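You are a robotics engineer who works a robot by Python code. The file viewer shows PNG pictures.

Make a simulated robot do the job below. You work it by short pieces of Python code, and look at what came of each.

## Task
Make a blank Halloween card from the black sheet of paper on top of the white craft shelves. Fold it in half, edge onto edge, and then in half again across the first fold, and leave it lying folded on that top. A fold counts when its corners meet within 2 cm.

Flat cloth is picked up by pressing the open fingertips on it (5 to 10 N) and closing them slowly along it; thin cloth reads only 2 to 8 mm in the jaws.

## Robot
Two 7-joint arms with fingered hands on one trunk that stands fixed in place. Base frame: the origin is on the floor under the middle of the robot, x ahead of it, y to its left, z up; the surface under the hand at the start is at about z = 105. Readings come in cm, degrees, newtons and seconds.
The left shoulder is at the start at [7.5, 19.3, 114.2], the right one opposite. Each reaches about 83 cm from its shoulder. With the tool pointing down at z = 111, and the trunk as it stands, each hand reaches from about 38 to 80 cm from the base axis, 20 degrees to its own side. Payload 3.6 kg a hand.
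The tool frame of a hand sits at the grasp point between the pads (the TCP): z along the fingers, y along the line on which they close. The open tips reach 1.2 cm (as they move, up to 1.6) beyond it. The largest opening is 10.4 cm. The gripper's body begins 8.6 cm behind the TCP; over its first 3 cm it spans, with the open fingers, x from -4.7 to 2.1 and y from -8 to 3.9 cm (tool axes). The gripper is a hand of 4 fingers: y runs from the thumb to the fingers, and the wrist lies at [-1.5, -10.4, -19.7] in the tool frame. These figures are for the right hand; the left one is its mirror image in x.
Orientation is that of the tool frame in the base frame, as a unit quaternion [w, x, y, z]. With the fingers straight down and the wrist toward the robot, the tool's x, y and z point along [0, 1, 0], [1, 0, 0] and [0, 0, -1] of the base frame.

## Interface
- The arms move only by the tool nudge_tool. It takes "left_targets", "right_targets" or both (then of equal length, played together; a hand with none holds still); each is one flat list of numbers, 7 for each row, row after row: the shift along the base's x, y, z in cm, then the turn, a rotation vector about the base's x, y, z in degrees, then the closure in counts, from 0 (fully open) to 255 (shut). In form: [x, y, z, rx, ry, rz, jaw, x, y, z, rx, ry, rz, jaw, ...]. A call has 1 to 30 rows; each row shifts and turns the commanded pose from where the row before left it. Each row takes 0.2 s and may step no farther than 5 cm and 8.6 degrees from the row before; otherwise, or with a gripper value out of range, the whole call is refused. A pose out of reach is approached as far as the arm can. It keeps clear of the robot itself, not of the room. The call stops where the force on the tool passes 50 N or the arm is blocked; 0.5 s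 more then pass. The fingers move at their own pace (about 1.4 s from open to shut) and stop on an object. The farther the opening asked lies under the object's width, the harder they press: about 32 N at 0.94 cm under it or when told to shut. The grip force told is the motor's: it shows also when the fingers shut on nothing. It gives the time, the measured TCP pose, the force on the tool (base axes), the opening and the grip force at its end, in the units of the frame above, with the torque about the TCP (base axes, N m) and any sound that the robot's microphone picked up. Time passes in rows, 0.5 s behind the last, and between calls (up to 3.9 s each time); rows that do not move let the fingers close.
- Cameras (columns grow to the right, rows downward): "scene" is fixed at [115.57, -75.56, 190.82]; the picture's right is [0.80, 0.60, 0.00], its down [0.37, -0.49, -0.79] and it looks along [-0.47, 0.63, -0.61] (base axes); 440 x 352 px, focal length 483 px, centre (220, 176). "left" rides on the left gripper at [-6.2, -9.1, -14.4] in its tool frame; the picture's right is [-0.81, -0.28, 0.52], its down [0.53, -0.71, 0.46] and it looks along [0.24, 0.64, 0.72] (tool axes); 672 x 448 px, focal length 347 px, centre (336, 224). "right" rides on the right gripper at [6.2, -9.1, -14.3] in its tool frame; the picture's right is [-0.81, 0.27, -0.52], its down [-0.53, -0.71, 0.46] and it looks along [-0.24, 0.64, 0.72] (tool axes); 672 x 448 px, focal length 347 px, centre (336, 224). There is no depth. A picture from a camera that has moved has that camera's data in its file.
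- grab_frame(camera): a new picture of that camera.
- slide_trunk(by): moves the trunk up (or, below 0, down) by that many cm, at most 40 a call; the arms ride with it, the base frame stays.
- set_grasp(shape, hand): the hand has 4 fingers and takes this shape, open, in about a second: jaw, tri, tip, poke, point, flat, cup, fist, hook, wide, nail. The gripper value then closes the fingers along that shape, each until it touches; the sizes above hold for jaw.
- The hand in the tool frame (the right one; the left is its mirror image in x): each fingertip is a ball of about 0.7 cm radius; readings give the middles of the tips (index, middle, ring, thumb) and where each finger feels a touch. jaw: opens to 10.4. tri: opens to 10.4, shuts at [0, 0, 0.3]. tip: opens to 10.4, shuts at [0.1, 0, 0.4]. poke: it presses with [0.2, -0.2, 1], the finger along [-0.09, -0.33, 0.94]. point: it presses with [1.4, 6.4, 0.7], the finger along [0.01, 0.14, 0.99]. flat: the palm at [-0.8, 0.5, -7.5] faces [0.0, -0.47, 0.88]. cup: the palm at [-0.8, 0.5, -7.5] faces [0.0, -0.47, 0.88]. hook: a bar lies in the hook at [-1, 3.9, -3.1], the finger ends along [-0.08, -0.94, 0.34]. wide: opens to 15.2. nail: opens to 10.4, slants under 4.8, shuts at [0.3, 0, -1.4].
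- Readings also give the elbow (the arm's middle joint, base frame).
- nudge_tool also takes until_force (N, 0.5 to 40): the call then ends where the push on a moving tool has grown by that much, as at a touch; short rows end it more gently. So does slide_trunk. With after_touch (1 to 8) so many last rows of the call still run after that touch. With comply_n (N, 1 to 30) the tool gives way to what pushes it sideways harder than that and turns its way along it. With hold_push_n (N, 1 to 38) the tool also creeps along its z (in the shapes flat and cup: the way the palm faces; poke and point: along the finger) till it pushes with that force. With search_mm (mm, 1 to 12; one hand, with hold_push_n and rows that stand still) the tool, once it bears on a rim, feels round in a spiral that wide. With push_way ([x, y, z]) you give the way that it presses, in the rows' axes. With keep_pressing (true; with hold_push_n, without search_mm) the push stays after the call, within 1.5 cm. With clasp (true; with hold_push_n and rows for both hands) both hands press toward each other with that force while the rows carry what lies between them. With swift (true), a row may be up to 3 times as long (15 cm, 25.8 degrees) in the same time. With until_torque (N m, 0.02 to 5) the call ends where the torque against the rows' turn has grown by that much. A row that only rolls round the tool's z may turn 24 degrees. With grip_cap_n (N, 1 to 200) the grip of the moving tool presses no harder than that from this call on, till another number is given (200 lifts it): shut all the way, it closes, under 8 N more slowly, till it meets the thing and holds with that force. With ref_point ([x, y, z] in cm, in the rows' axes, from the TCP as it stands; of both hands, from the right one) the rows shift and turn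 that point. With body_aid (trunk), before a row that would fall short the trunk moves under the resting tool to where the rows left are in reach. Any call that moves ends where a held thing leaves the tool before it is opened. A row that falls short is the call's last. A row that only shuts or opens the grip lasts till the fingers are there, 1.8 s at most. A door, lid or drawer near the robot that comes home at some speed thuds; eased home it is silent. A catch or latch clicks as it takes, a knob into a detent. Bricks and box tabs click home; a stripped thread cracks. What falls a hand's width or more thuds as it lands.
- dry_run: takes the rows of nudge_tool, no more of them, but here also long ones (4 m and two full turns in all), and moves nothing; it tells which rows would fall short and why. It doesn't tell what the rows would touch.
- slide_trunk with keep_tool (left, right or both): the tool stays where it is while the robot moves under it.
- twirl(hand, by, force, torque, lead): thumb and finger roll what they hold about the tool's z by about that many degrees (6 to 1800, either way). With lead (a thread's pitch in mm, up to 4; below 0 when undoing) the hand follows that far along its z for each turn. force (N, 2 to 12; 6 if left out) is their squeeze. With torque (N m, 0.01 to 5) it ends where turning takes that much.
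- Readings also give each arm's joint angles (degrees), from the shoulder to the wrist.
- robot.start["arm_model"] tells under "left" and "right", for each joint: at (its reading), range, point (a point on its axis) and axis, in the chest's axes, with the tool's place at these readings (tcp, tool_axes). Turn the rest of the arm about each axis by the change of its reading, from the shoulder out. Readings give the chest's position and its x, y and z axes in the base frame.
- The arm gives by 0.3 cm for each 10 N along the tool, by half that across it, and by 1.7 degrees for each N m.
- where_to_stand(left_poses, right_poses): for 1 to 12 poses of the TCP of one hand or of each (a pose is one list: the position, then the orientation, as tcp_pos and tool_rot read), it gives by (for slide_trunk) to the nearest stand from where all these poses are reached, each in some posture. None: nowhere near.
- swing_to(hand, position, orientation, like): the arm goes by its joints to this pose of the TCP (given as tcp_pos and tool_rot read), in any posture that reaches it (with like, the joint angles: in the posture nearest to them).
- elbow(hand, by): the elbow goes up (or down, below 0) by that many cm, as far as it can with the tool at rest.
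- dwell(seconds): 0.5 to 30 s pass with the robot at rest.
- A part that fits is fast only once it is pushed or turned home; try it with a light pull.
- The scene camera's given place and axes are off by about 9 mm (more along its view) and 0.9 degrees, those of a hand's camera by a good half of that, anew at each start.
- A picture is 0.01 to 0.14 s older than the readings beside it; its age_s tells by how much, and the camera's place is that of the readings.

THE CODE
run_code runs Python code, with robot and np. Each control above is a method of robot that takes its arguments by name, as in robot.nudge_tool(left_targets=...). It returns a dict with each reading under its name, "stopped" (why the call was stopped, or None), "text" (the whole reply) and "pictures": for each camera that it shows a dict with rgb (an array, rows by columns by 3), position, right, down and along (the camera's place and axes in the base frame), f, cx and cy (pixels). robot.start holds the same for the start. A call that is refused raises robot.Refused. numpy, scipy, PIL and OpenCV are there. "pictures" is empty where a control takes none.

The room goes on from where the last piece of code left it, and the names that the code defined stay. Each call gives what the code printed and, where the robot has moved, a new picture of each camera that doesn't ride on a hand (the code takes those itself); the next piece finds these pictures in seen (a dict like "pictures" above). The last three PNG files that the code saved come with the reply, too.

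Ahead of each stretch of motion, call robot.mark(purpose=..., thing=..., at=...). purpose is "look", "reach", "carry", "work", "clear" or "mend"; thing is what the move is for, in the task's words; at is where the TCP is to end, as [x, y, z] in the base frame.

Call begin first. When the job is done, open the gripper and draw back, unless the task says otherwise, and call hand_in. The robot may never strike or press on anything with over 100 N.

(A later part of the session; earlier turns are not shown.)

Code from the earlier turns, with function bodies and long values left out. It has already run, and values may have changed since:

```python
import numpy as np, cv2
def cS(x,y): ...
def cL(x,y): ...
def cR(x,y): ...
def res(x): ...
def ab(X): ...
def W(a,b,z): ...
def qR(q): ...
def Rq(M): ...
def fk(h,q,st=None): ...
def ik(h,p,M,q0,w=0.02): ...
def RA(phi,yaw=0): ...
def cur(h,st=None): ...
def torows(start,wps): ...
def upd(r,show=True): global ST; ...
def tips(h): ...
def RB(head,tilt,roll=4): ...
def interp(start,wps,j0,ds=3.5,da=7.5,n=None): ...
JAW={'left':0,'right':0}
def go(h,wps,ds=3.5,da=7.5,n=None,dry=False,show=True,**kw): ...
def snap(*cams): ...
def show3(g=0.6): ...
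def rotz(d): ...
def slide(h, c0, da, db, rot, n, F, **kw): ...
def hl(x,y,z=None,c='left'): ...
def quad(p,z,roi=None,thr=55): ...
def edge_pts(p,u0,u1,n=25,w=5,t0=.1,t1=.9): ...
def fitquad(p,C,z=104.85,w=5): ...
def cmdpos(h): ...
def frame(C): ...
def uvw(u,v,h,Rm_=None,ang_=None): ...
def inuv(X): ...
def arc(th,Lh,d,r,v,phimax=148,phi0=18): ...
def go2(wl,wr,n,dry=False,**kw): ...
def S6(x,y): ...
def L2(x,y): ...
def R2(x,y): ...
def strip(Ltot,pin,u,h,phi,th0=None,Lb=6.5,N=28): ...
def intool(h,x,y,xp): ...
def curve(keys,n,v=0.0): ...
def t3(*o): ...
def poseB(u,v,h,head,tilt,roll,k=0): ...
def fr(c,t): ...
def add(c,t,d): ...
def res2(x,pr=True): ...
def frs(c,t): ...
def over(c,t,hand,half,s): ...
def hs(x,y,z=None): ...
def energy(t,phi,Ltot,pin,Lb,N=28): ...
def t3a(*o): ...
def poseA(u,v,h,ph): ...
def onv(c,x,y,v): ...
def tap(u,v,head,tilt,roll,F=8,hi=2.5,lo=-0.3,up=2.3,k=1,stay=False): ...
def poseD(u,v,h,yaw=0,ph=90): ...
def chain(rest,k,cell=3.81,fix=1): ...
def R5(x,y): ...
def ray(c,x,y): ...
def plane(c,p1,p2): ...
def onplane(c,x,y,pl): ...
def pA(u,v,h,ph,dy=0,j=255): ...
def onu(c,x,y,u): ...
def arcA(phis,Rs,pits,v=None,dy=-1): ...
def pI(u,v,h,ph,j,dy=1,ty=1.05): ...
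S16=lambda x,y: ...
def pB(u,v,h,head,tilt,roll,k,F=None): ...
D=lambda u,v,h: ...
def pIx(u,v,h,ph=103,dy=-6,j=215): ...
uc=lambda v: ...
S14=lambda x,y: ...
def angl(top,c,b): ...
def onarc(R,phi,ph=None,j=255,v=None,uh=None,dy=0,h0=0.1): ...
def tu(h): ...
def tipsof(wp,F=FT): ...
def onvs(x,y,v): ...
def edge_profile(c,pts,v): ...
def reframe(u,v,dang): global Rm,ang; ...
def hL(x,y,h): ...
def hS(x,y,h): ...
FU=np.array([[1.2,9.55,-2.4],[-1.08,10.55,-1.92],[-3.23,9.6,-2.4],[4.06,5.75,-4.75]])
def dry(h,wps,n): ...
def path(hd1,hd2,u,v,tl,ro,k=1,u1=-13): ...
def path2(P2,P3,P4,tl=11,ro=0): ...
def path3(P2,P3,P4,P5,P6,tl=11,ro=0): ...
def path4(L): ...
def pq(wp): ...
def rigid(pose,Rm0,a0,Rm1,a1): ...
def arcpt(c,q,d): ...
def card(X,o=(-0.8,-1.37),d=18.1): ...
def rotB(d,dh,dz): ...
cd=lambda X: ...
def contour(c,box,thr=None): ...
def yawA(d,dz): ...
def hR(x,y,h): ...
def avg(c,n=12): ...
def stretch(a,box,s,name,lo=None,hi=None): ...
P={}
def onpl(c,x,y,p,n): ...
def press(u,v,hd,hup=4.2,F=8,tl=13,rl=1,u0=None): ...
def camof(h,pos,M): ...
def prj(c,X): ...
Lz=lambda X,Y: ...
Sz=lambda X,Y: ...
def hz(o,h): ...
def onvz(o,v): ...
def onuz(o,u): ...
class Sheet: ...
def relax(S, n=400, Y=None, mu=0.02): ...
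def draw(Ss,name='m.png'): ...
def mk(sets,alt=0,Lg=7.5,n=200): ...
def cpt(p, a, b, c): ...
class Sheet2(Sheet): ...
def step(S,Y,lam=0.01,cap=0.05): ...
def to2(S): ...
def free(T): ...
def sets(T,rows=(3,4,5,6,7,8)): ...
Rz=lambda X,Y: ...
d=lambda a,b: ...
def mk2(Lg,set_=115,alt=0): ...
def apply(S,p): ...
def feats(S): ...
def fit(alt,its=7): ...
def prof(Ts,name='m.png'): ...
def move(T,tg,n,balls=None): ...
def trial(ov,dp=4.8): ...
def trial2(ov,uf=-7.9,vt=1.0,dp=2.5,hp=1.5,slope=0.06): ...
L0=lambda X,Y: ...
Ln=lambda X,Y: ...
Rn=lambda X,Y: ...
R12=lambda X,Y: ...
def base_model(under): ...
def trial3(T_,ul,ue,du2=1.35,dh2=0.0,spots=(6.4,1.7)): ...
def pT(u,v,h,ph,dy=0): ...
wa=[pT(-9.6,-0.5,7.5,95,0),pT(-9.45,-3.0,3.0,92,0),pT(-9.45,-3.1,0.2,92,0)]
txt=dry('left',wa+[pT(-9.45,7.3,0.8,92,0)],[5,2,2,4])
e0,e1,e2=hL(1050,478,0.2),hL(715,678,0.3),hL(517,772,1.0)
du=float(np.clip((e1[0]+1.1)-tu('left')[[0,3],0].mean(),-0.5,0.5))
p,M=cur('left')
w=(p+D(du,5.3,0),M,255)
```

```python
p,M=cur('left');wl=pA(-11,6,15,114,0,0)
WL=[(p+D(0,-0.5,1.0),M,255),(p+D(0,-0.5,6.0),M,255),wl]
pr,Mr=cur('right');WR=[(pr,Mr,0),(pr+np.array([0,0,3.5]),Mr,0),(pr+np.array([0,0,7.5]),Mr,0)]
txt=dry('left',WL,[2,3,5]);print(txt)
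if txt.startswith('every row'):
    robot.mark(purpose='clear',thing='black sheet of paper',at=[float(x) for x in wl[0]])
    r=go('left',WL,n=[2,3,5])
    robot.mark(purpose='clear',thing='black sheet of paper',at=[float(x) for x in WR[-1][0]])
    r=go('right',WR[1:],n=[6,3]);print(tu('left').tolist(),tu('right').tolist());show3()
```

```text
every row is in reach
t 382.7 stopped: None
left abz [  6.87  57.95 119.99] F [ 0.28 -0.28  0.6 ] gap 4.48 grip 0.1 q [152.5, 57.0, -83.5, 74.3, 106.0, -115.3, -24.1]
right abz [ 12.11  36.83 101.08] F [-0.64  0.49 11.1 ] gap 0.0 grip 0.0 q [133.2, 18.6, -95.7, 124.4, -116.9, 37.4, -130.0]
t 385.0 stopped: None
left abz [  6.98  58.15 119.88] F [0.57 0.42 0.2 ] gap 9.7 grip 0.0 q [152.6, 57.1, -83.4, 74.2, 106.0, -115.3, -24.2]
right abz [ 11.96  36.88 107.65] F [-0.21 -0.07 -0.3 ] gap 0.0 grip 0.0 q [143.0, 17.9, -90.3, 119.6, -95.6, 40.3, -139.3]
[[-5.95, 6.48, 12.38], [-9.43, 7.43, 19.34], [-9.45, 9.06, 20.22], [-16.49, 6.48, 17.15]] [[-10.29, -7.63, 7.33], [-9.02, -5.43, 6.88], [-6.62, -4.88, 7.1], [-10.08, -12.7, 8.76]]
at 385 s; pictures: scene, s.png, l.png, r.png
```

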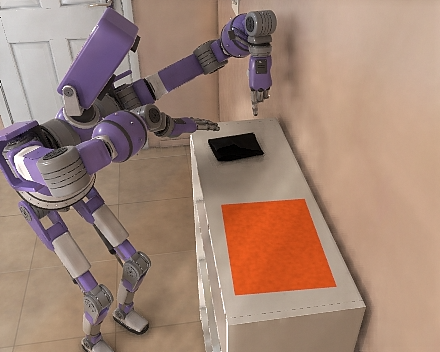

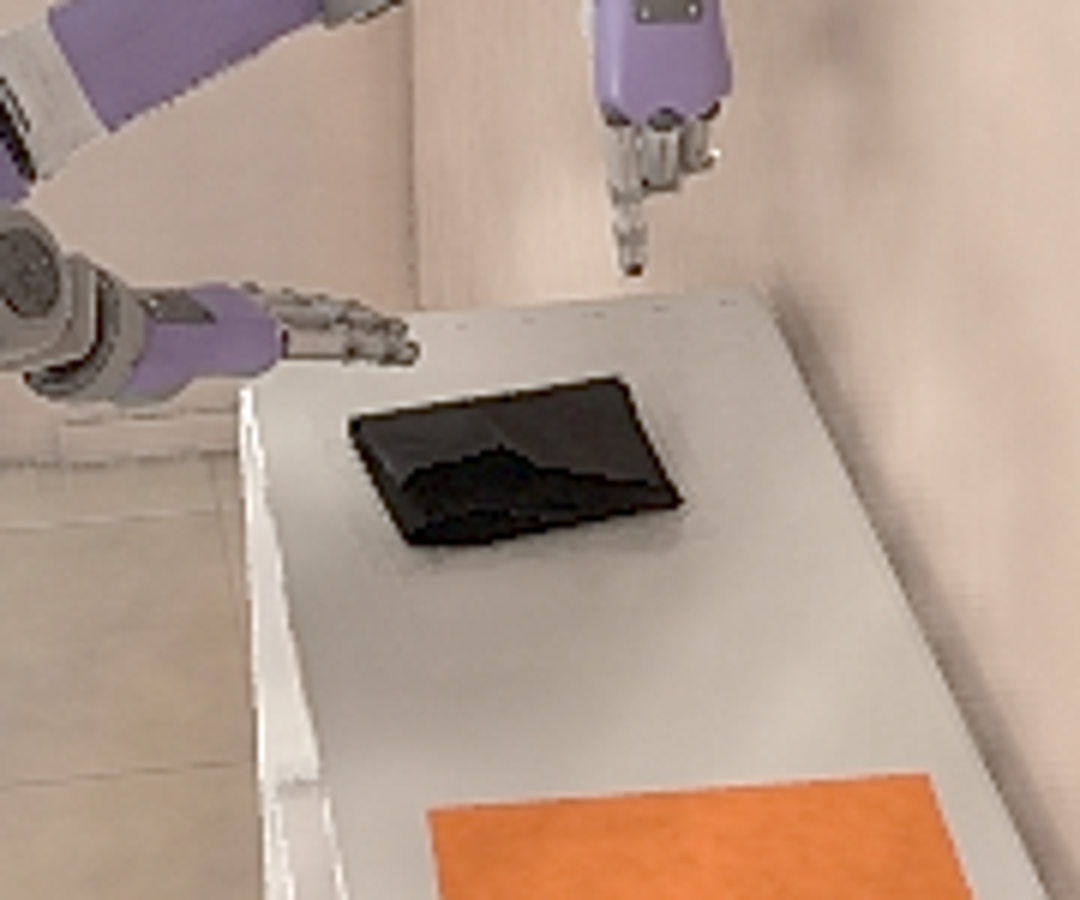

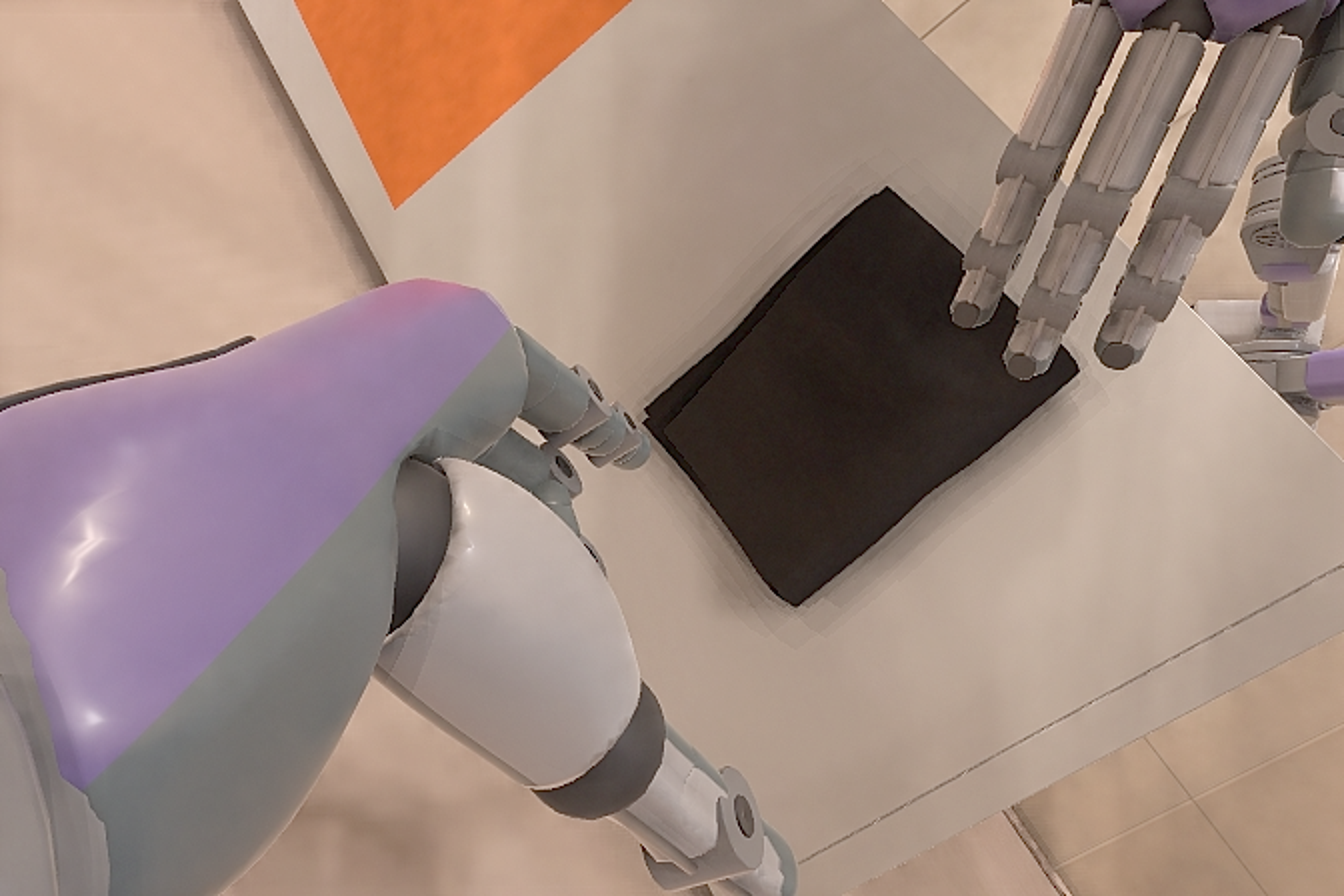

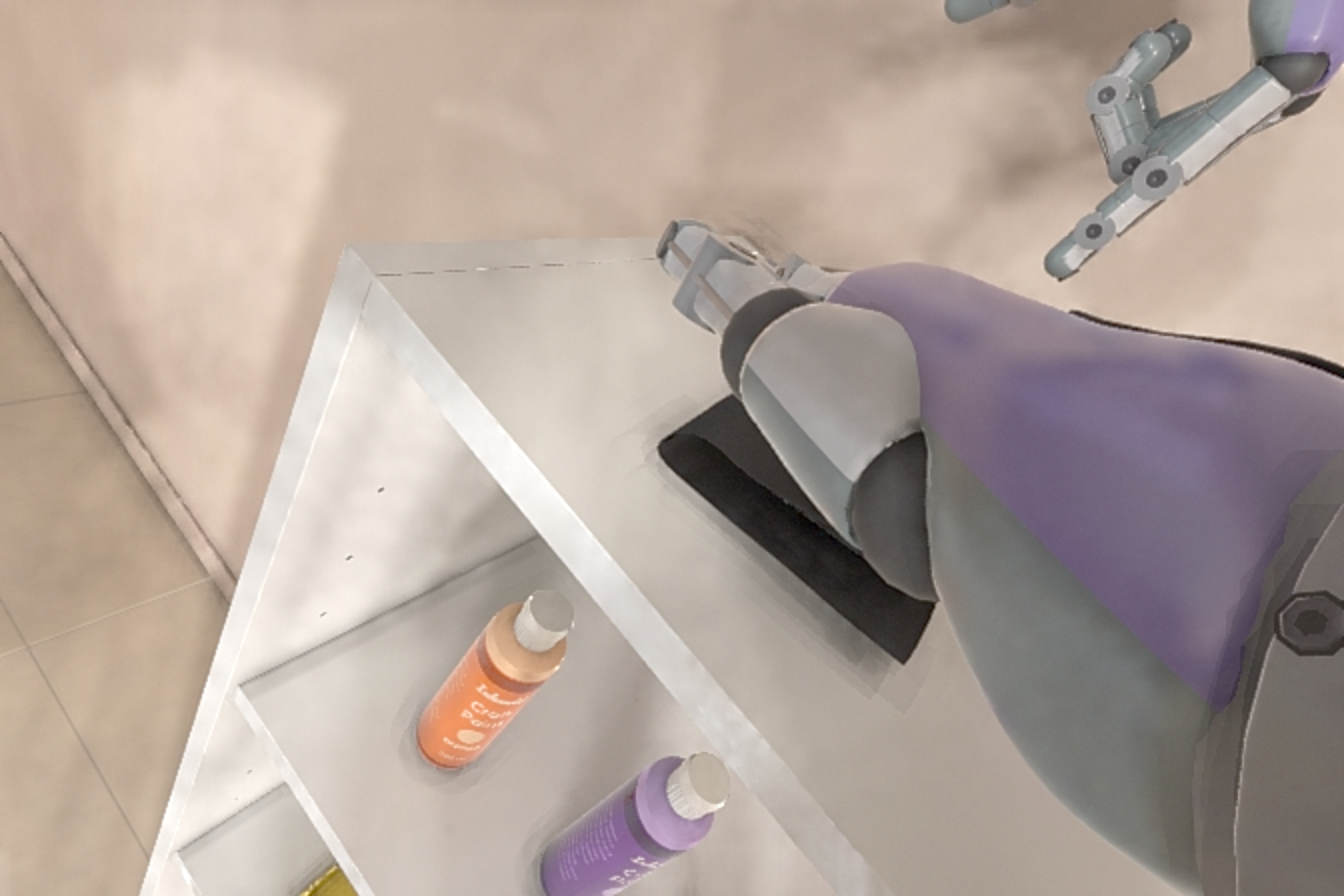

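```python
aL=avg('left',24);aS=avg('scene',40);aR=avg('right',16)
stretch(aL,(315,190,355,230),24,'l.png');stretch(aS,(204,128,268,166),20,'s.png');stretch(aL,(310,85,550,315),5,'r.png')
```

```text
0.15277778 16.108456
0.038416665 30.413948
0.20833333 16.913929
at 392 s; pictures: l.png, s.png, r.png
```

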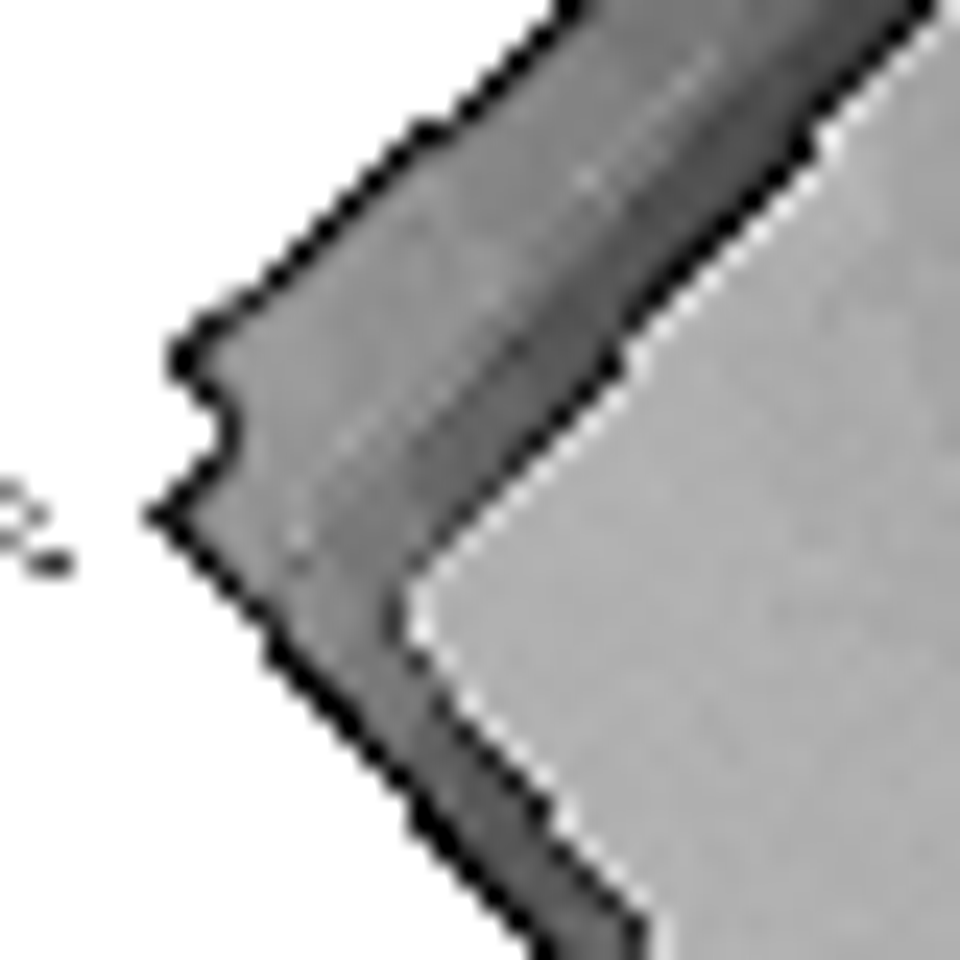

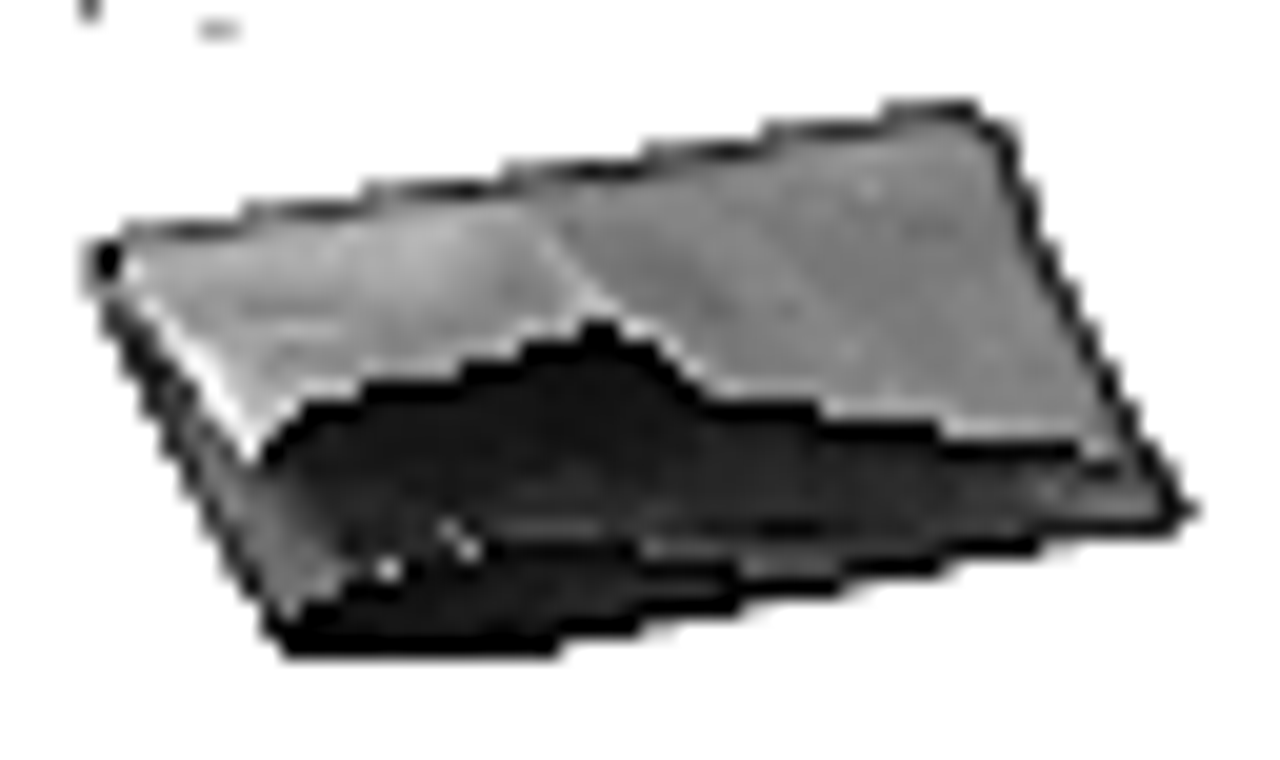

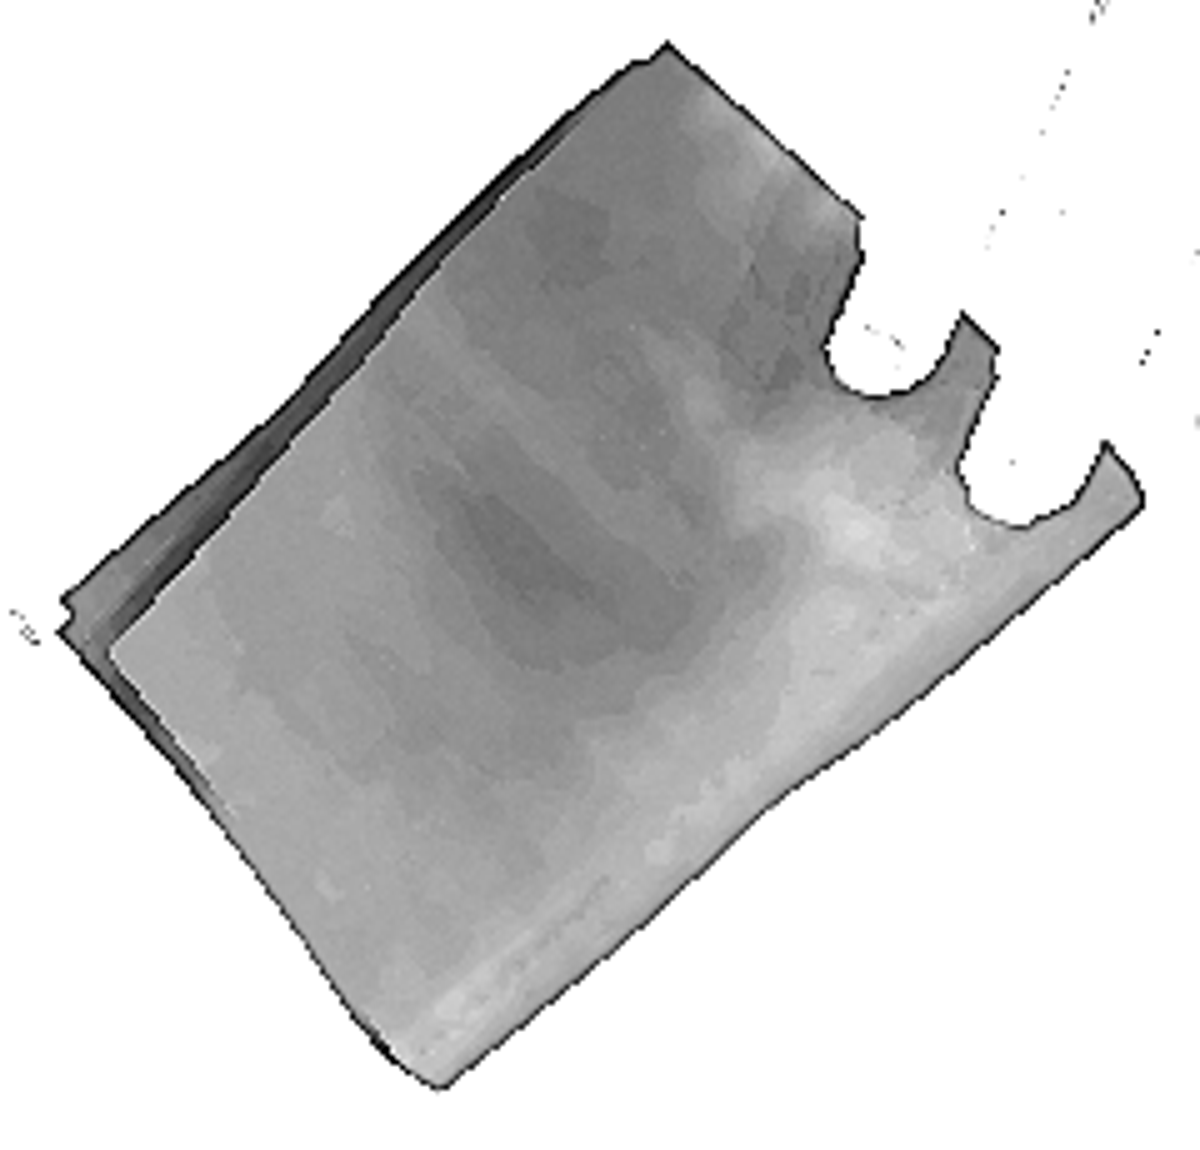

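```python
snap('scene','left','right')
Ln=lambda X,Y:(P['left'],315+X/24,190+Y/24);Sz=lambda X,Y:(P['scene'],204+X/20,128+Y/20);L5=lambda X,Y:(P['left'],310+X/5,85+Y/5)
cc={}
for k,o_ in {'L1':(Ln(142,515),Sz(1195,512)),'L2':(Ln(160,358),Sz(1175,535)),'L4':(Ln(400,622),Sz(1125,455)),'bn':(R2(905,664),Sz(280,650)),'fn':(L5(668,42),Sz(250,462)),'ridge':(L5(395,325),Sz(600,315))}.items():
    X_,e=t3(*o_);cc[k]=X_;print(k,X_,np.round(e,1).tolist(),np.round(ab(uvw(*X_)),1))
for a_,b_ in [('L1','L2'),('L1','L4'),('L2','L4'),('bn','fn')]:
    dv=cc[a_]-cc[b_];print(a_,b_,round(float(np.linalg.norm(dv)),2),'level',round(float(np.linalg.norm(dv[:2])),2))
a2=avg('left',8);print(np.abs(a2-aL)[85:315,310:550].mean(2).max())
```

```text
L1 [-1.33  8.82  0.8 ] [[1.6, -0.9], [0.5, -0.2]] [ 16.8  59.7 105.8]
L2 [-0.8   8.44  0.76] [[1.7, -0.9], [0.6, -0.2]] [ 17.3  59.3 105.8]
L4 [-2.46  7.94  1.15] [[2.1, -1.1], [0.7, -0.2]] [ 15.6  58.9 106.2]
bn [ 1.32 -5.61  1.01] [[-0.2, 0.6], [0.0, -0.1]] [ 18.4  45.1 106. ]
fn [ 0.17 -5.81  3.58] [[1.8, -1.0], [0.5, 0.1]] [ 17.3  45.  108.6]
ridge [-1.71 -0.07  4.67] [[5.1, -2.8], [1.5, -0.1]] [ 15.8  50.9 109.7]
L1 L2 0.66 level 0.66
L1 L4 1.47 level 1.43
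L2 L4 1.77 level 1.73
bn fn 2.83 level 1.17
17.805555
at 395 s; pictures: none, as the robot has not moved
```

```python
PL0=dict(P['left']);pr,Mr=cur('right')
WR=[(pr+np.array([0,0,2.5]),Mr,0),pB(9,-7.5,16,30,20,0,1,FU)]
txt=dry('right',WR,[1,7]);print(txt)
if txt.startswith('every row'):
    robot.mark(purpose='clear',thing='black sheet of paper',at=[float(x) for x in WR[-1][0]])
    r=go('right',WR,n=[1,7]);print(tu('left').tolist(),tu('right').tolist());show3()
```

```text
every row is in reach
t 399.3 stopped: None
left abz [  6.97  58.12 119.93] F [ 0.28 -0.14  0.1 ] gap 9.7 grip 0.0 q [152.4, 57.1, -83.4, 74.4, 106.0, -115.1, -24.1]
right abz [ 29.25  32.66 117.72] F [ 1.34 -1.06  0.2 ] gap 0.0 grip 0.1 q [135.0, 34.6, -66.4, 105.7, -73.4, 71.6, -172.7]
[[-5.96, 6.45, 12.43], [-9.44, 7.41, 19.39], [-9.47, 9.04, 20.27], [-16.5, 6.45, 17.2]] [[7.3, -10.04, 16.47], [8.76, -7.95, 16.04], [11.16, -7.54, 16.47], [7.02, -15.02, 18.15]]
at 400 s; pictures: scene, s.png, l.png, r.png
```

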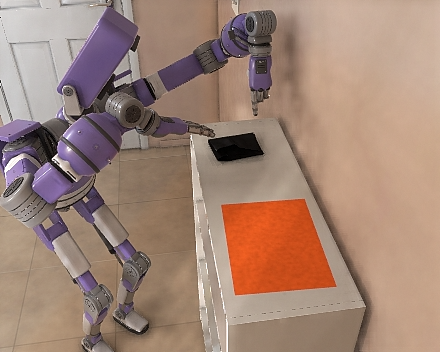

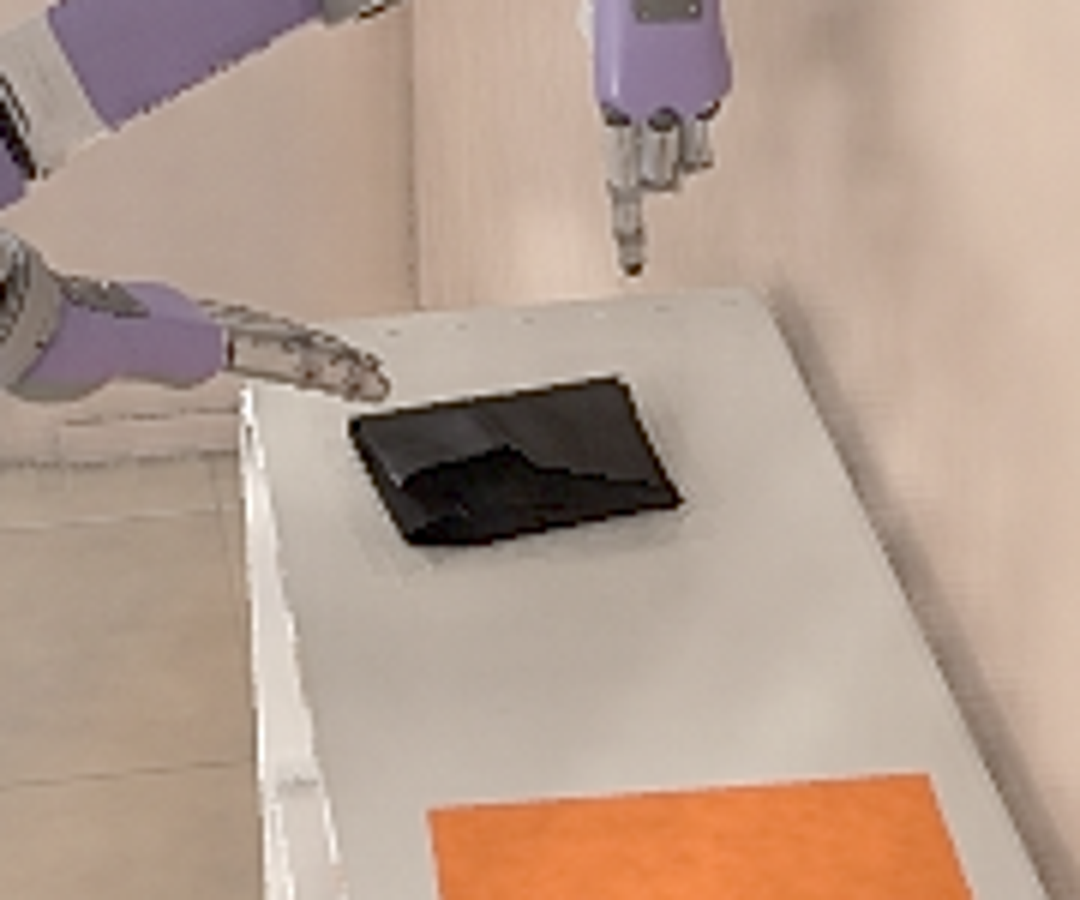

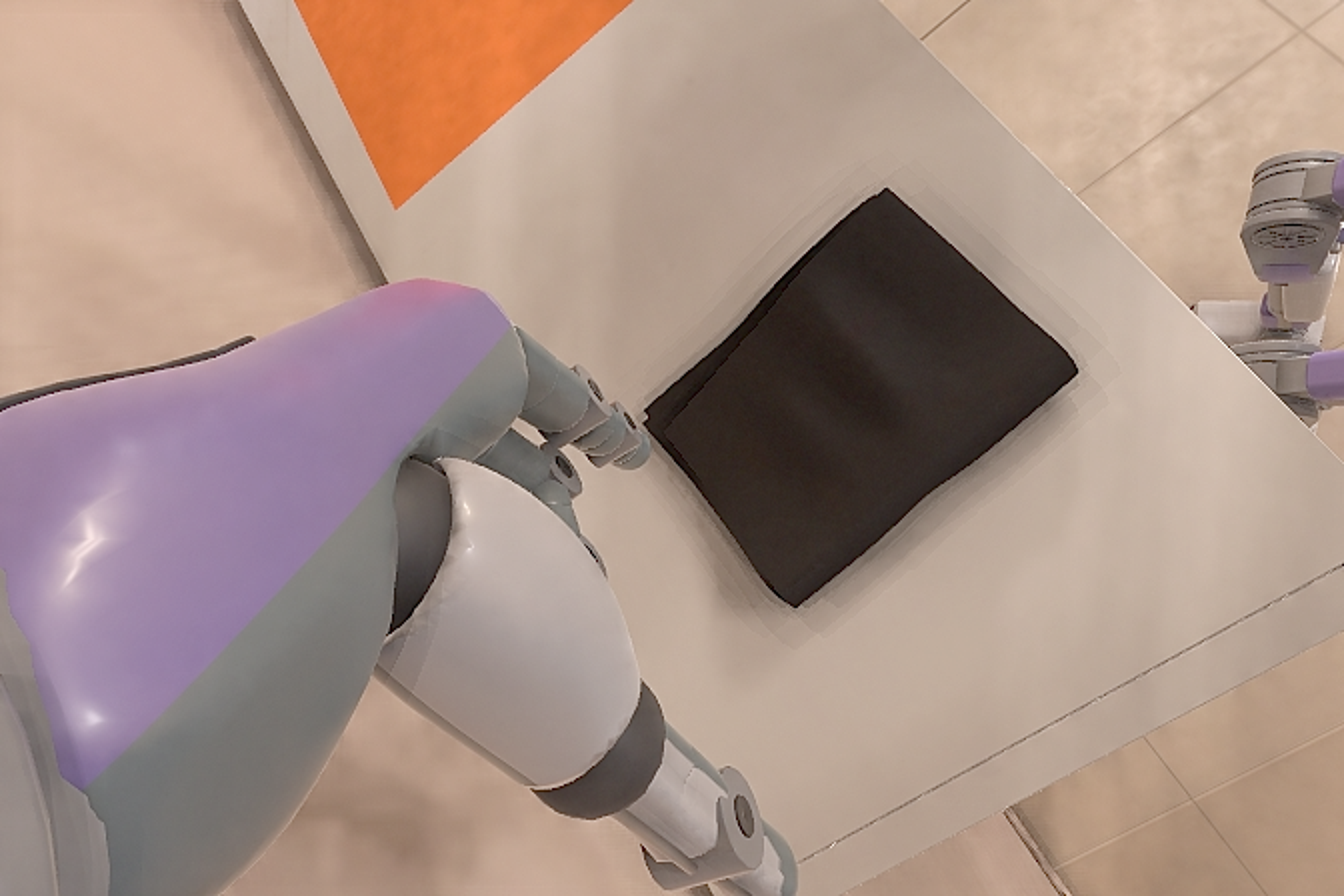

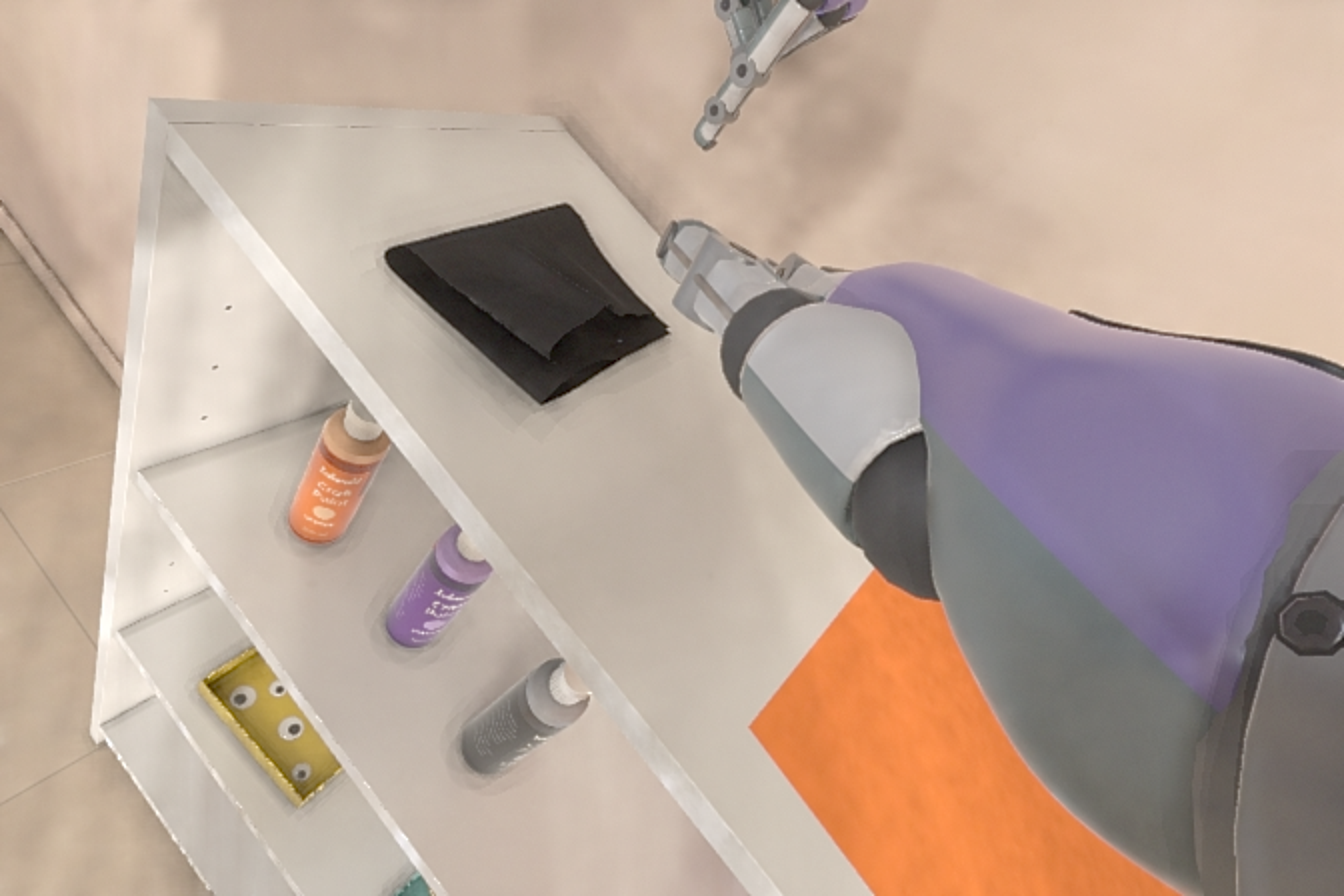

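```python
snap('scene','left','right');aL=avg('left',16);aR=avg('right',16)
stretch(aL,(315,190,355,230),24,'l.png');stretch(aR,(255,140,345,210),14,'r.png',0,60)
```

```text
0.22916667 17.284586
0 60
at 404 s; pictures: l.png, r.png
```

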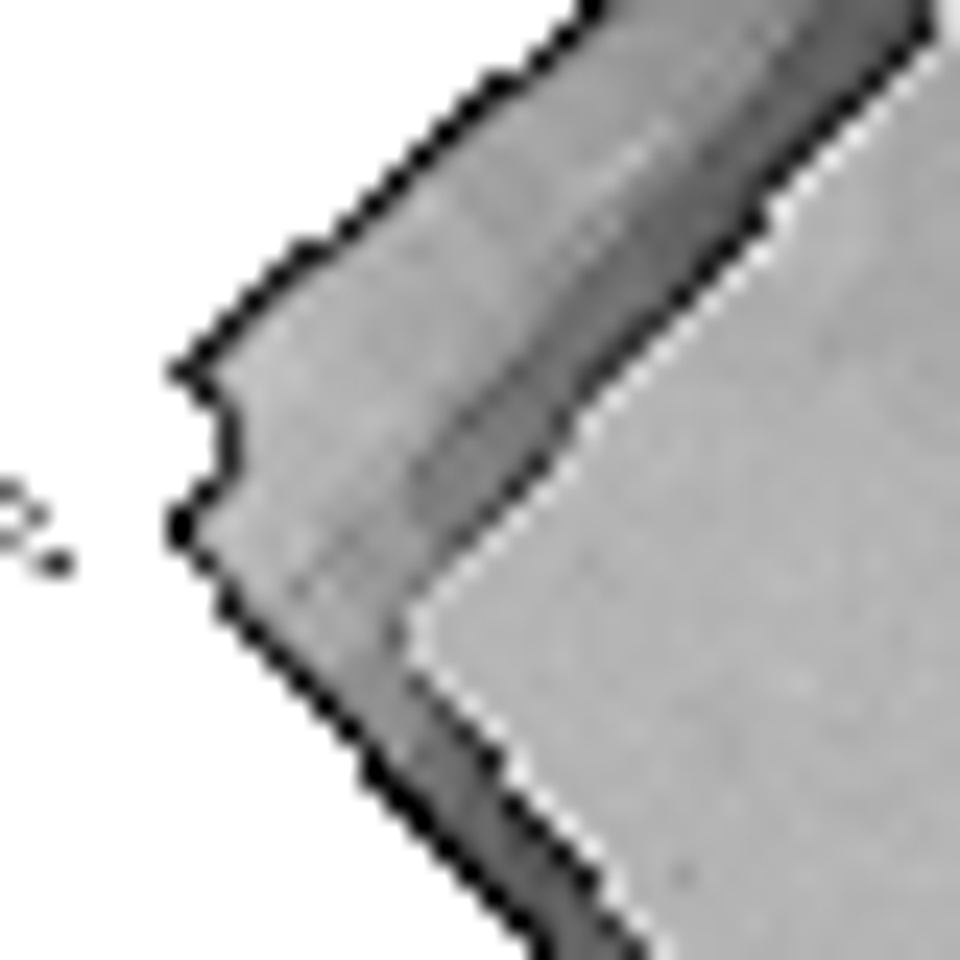

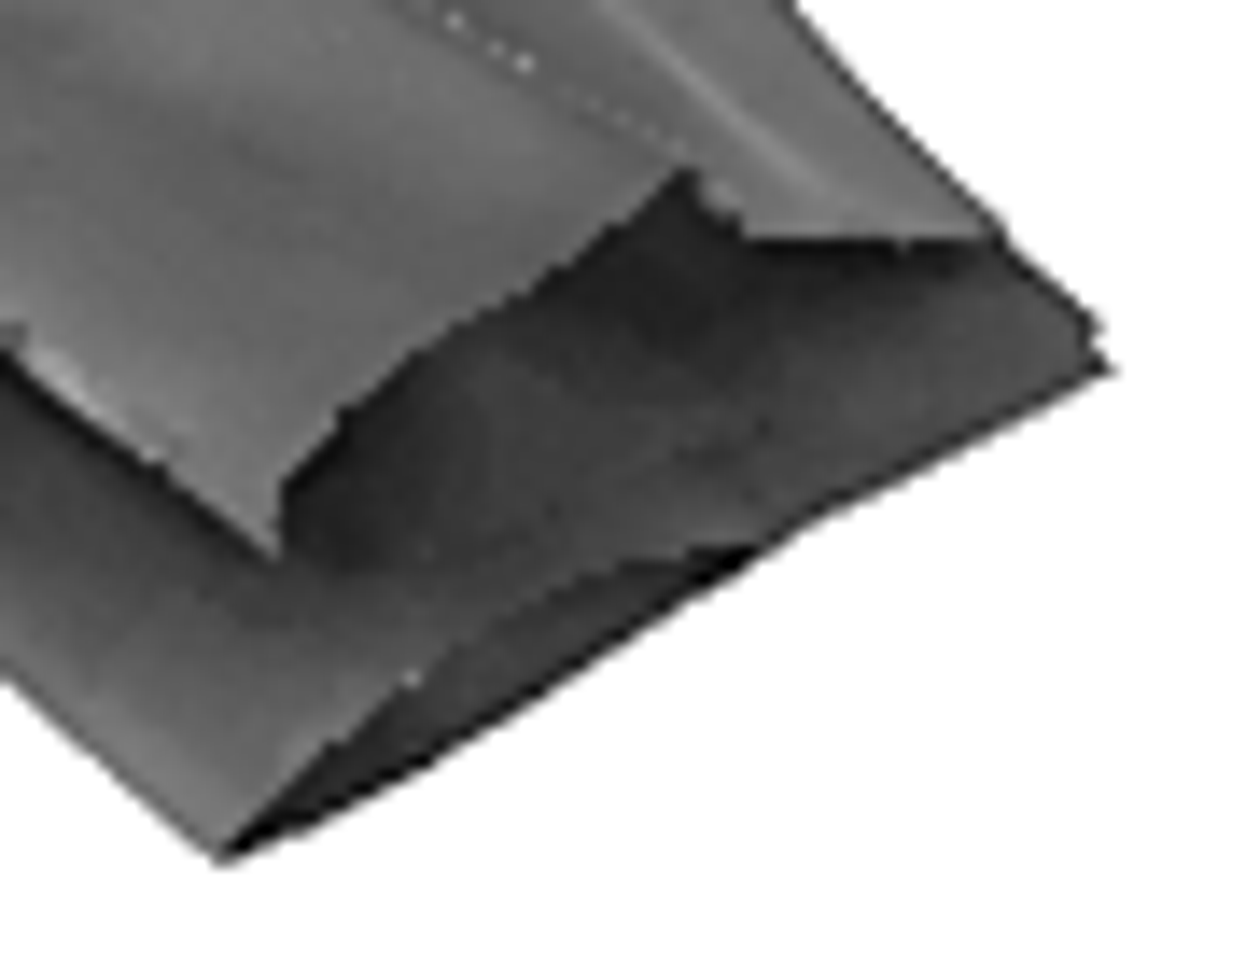

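```python
R14=lambda X,Y:(P['right'],255+X/14,140+Y/14);cc={}
for k,o_ in {'L1':(Ln(158,528),R14(1105,325)),'L2':(Ln(163,372),R14(1118,372)),'L4':(Ln(400,635),R14(1008,236)),'bn':(R14(220,866),Sz(280,650)),'fn':(L2(887,188),R14(277,540)),'ridge':(L5(395,325),R14(688,168))}.items():
    X_,e=t3(*o_);cc[k]=X_;print(k,X_,np.round(e,1).tolist(),np.round(ab(uvw(*X_)),1))
for a_,b_ in [('L1','L2'),('L1','L4'),('L2','L4'),('bn','fn')]:
    dv=cc[a_]-cc[b_];print(a_,b_,round(float(np.linalg.norm(dv)),2),'level',round(float(np.linalg.norm(dv[:2])),2))
wl=pA(-15,2,21,98,0,0)
txt=dry('left',[wl],[5]);print(txt)
if txt.startswith('every row'):
    robot.mark(purpose='clear',thing='black sheet of paper',at=[float(x) for x in wl[0]])
    r=go('left',[wl],n=[5]);print(tu('left').tolist());show3()
```

```text
L1 [-1.36  9.04  0.61] [[1.5, 0.6], [1.1, 0.2]] [ 16.8  60.  105.6]
L2 [-0.81  8.7   0.61] [[1.6, 0.6], [1.2, 0.2]] [ 17.3  59.6 105.6]
L4 [-2.42  8.29  0.87] [[1.6, 0.6], [1.2, 0.2]] [ 15.6  59.3 105.9]
bn [ 1.37 -5.61  1.05] [[-0.2, 0.4], [0.0, -0.1]] [ 18.5  45.1 106. ]
fn [ 0.27 -5.62  3.54] [[0.4, 0.1], [0.3, 0.1]] [ 17.4  45.2 108.5]
ridge [-1.55  0.32  4.19] [[2.7, 1.0], [2.1, 0.6]] [ 16.   51.3 109.2]
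L1 L2 0.65 level 0.65
L1 L4 1.33 level 1.3
L2 L4 1.68 level 1.66
bn fn 2.72 level 1.09
every row is in reach
t 407.2 stopped: None
left abz [  2.85  53.85 126.25] F [-0.21  0.07  0.1 ] gap 9.7 grip 0.1 q [158.2, 65.8, -73.8, 80.2, 114.8, -115.1, -17.9]
right abz [ 29.15  32.59 117.59] F [ 0.07 -0.21  0.2 ] gap 0.0 grip 0.0 q [135.0, 34.6, -66.5, 105.7, -73.4, 71.6, -172.8]
[[-9.28, 1.91, 20.24], [-14.54, 2.82, 25.97], [-14.81, 4.45, 26.82], [-20.73, 1.9, 21.91]]
at 407 s; pictures: scene, s.png, l.png, r.png
```

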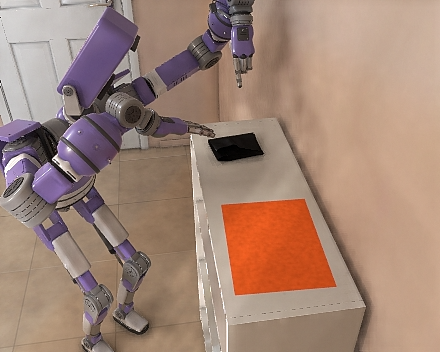

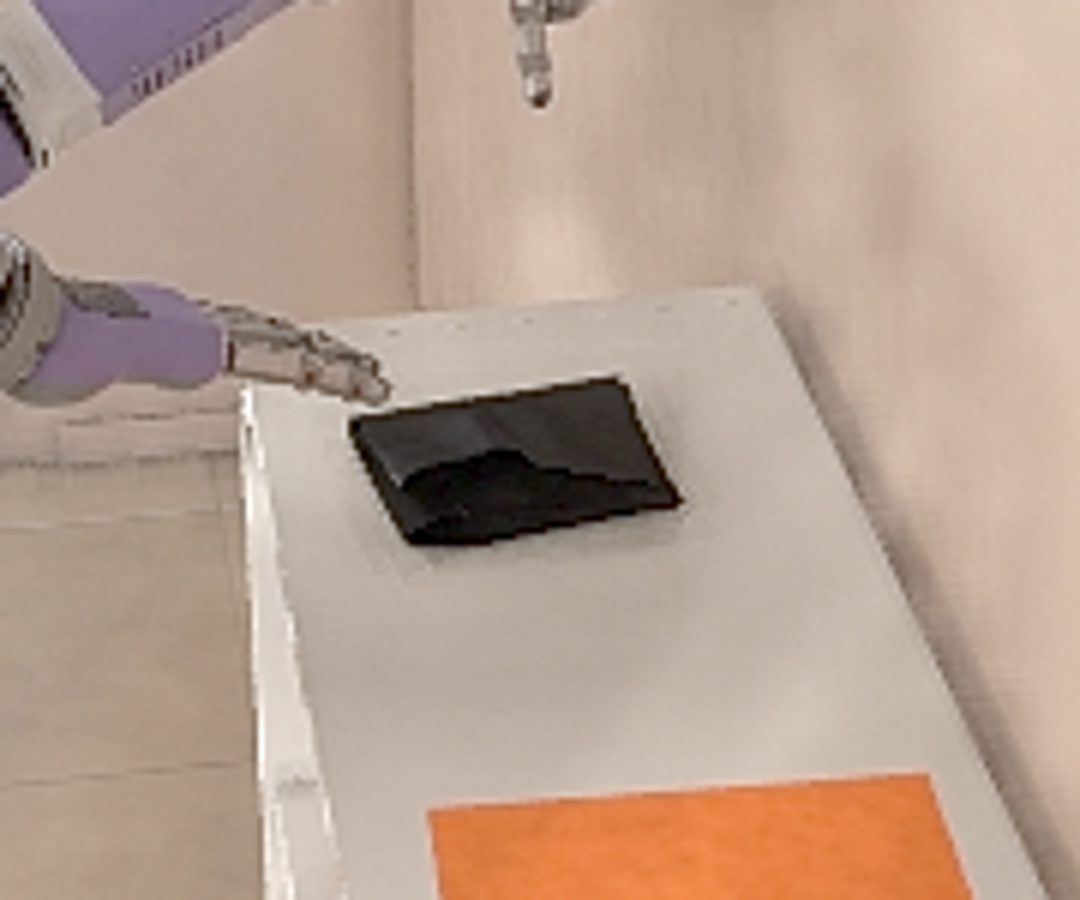

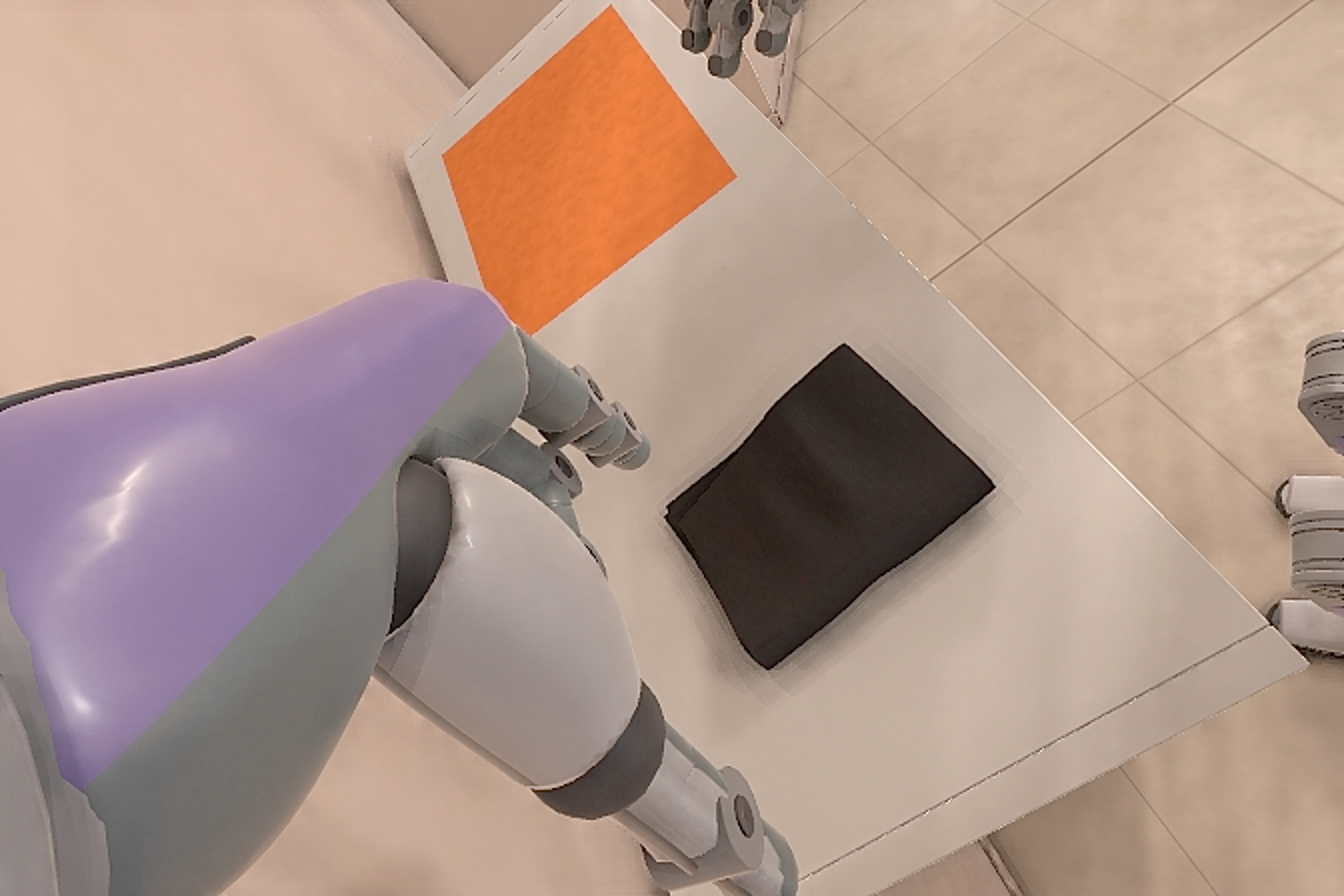

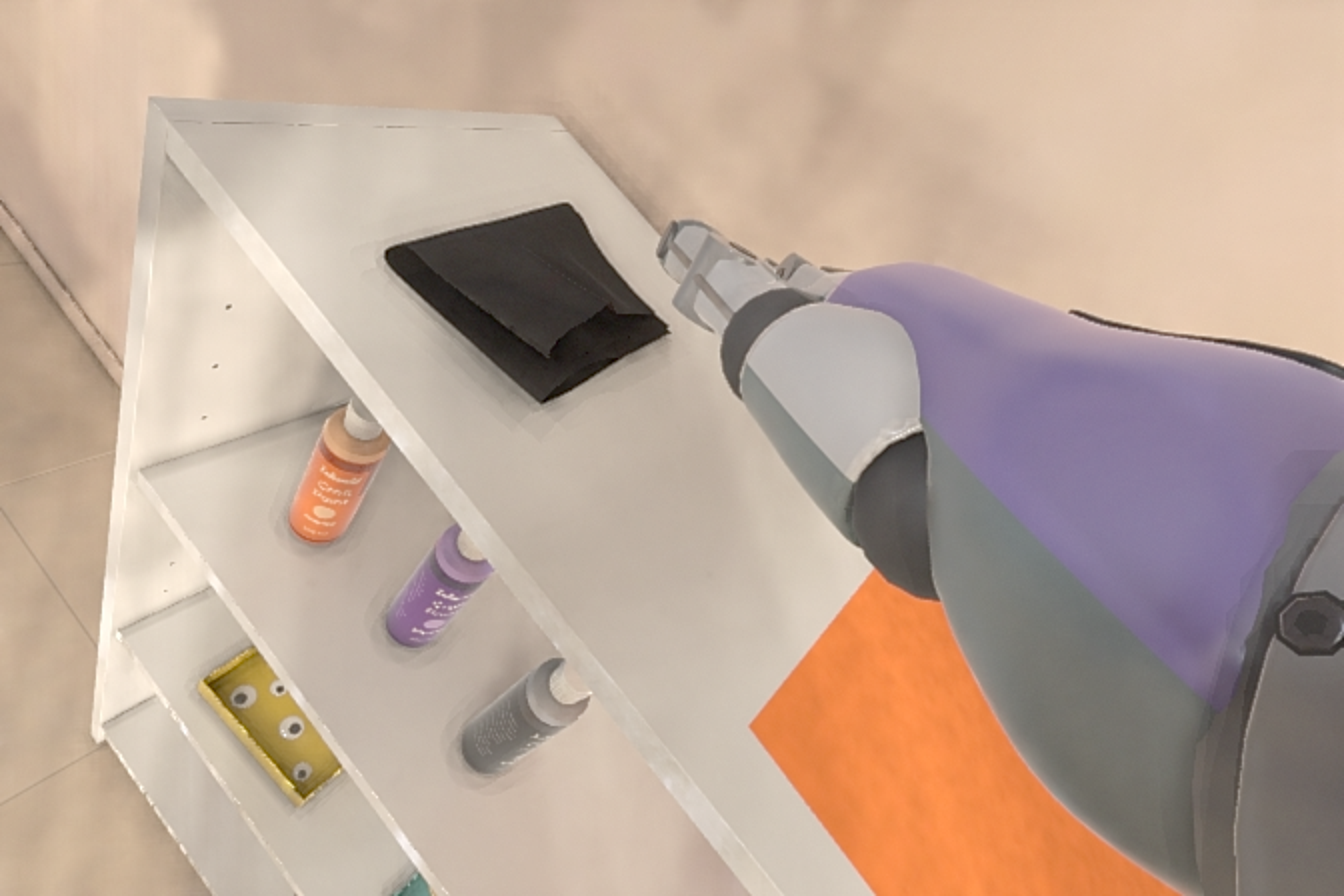

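Request:
hand_in()

```text
Handed in.
```

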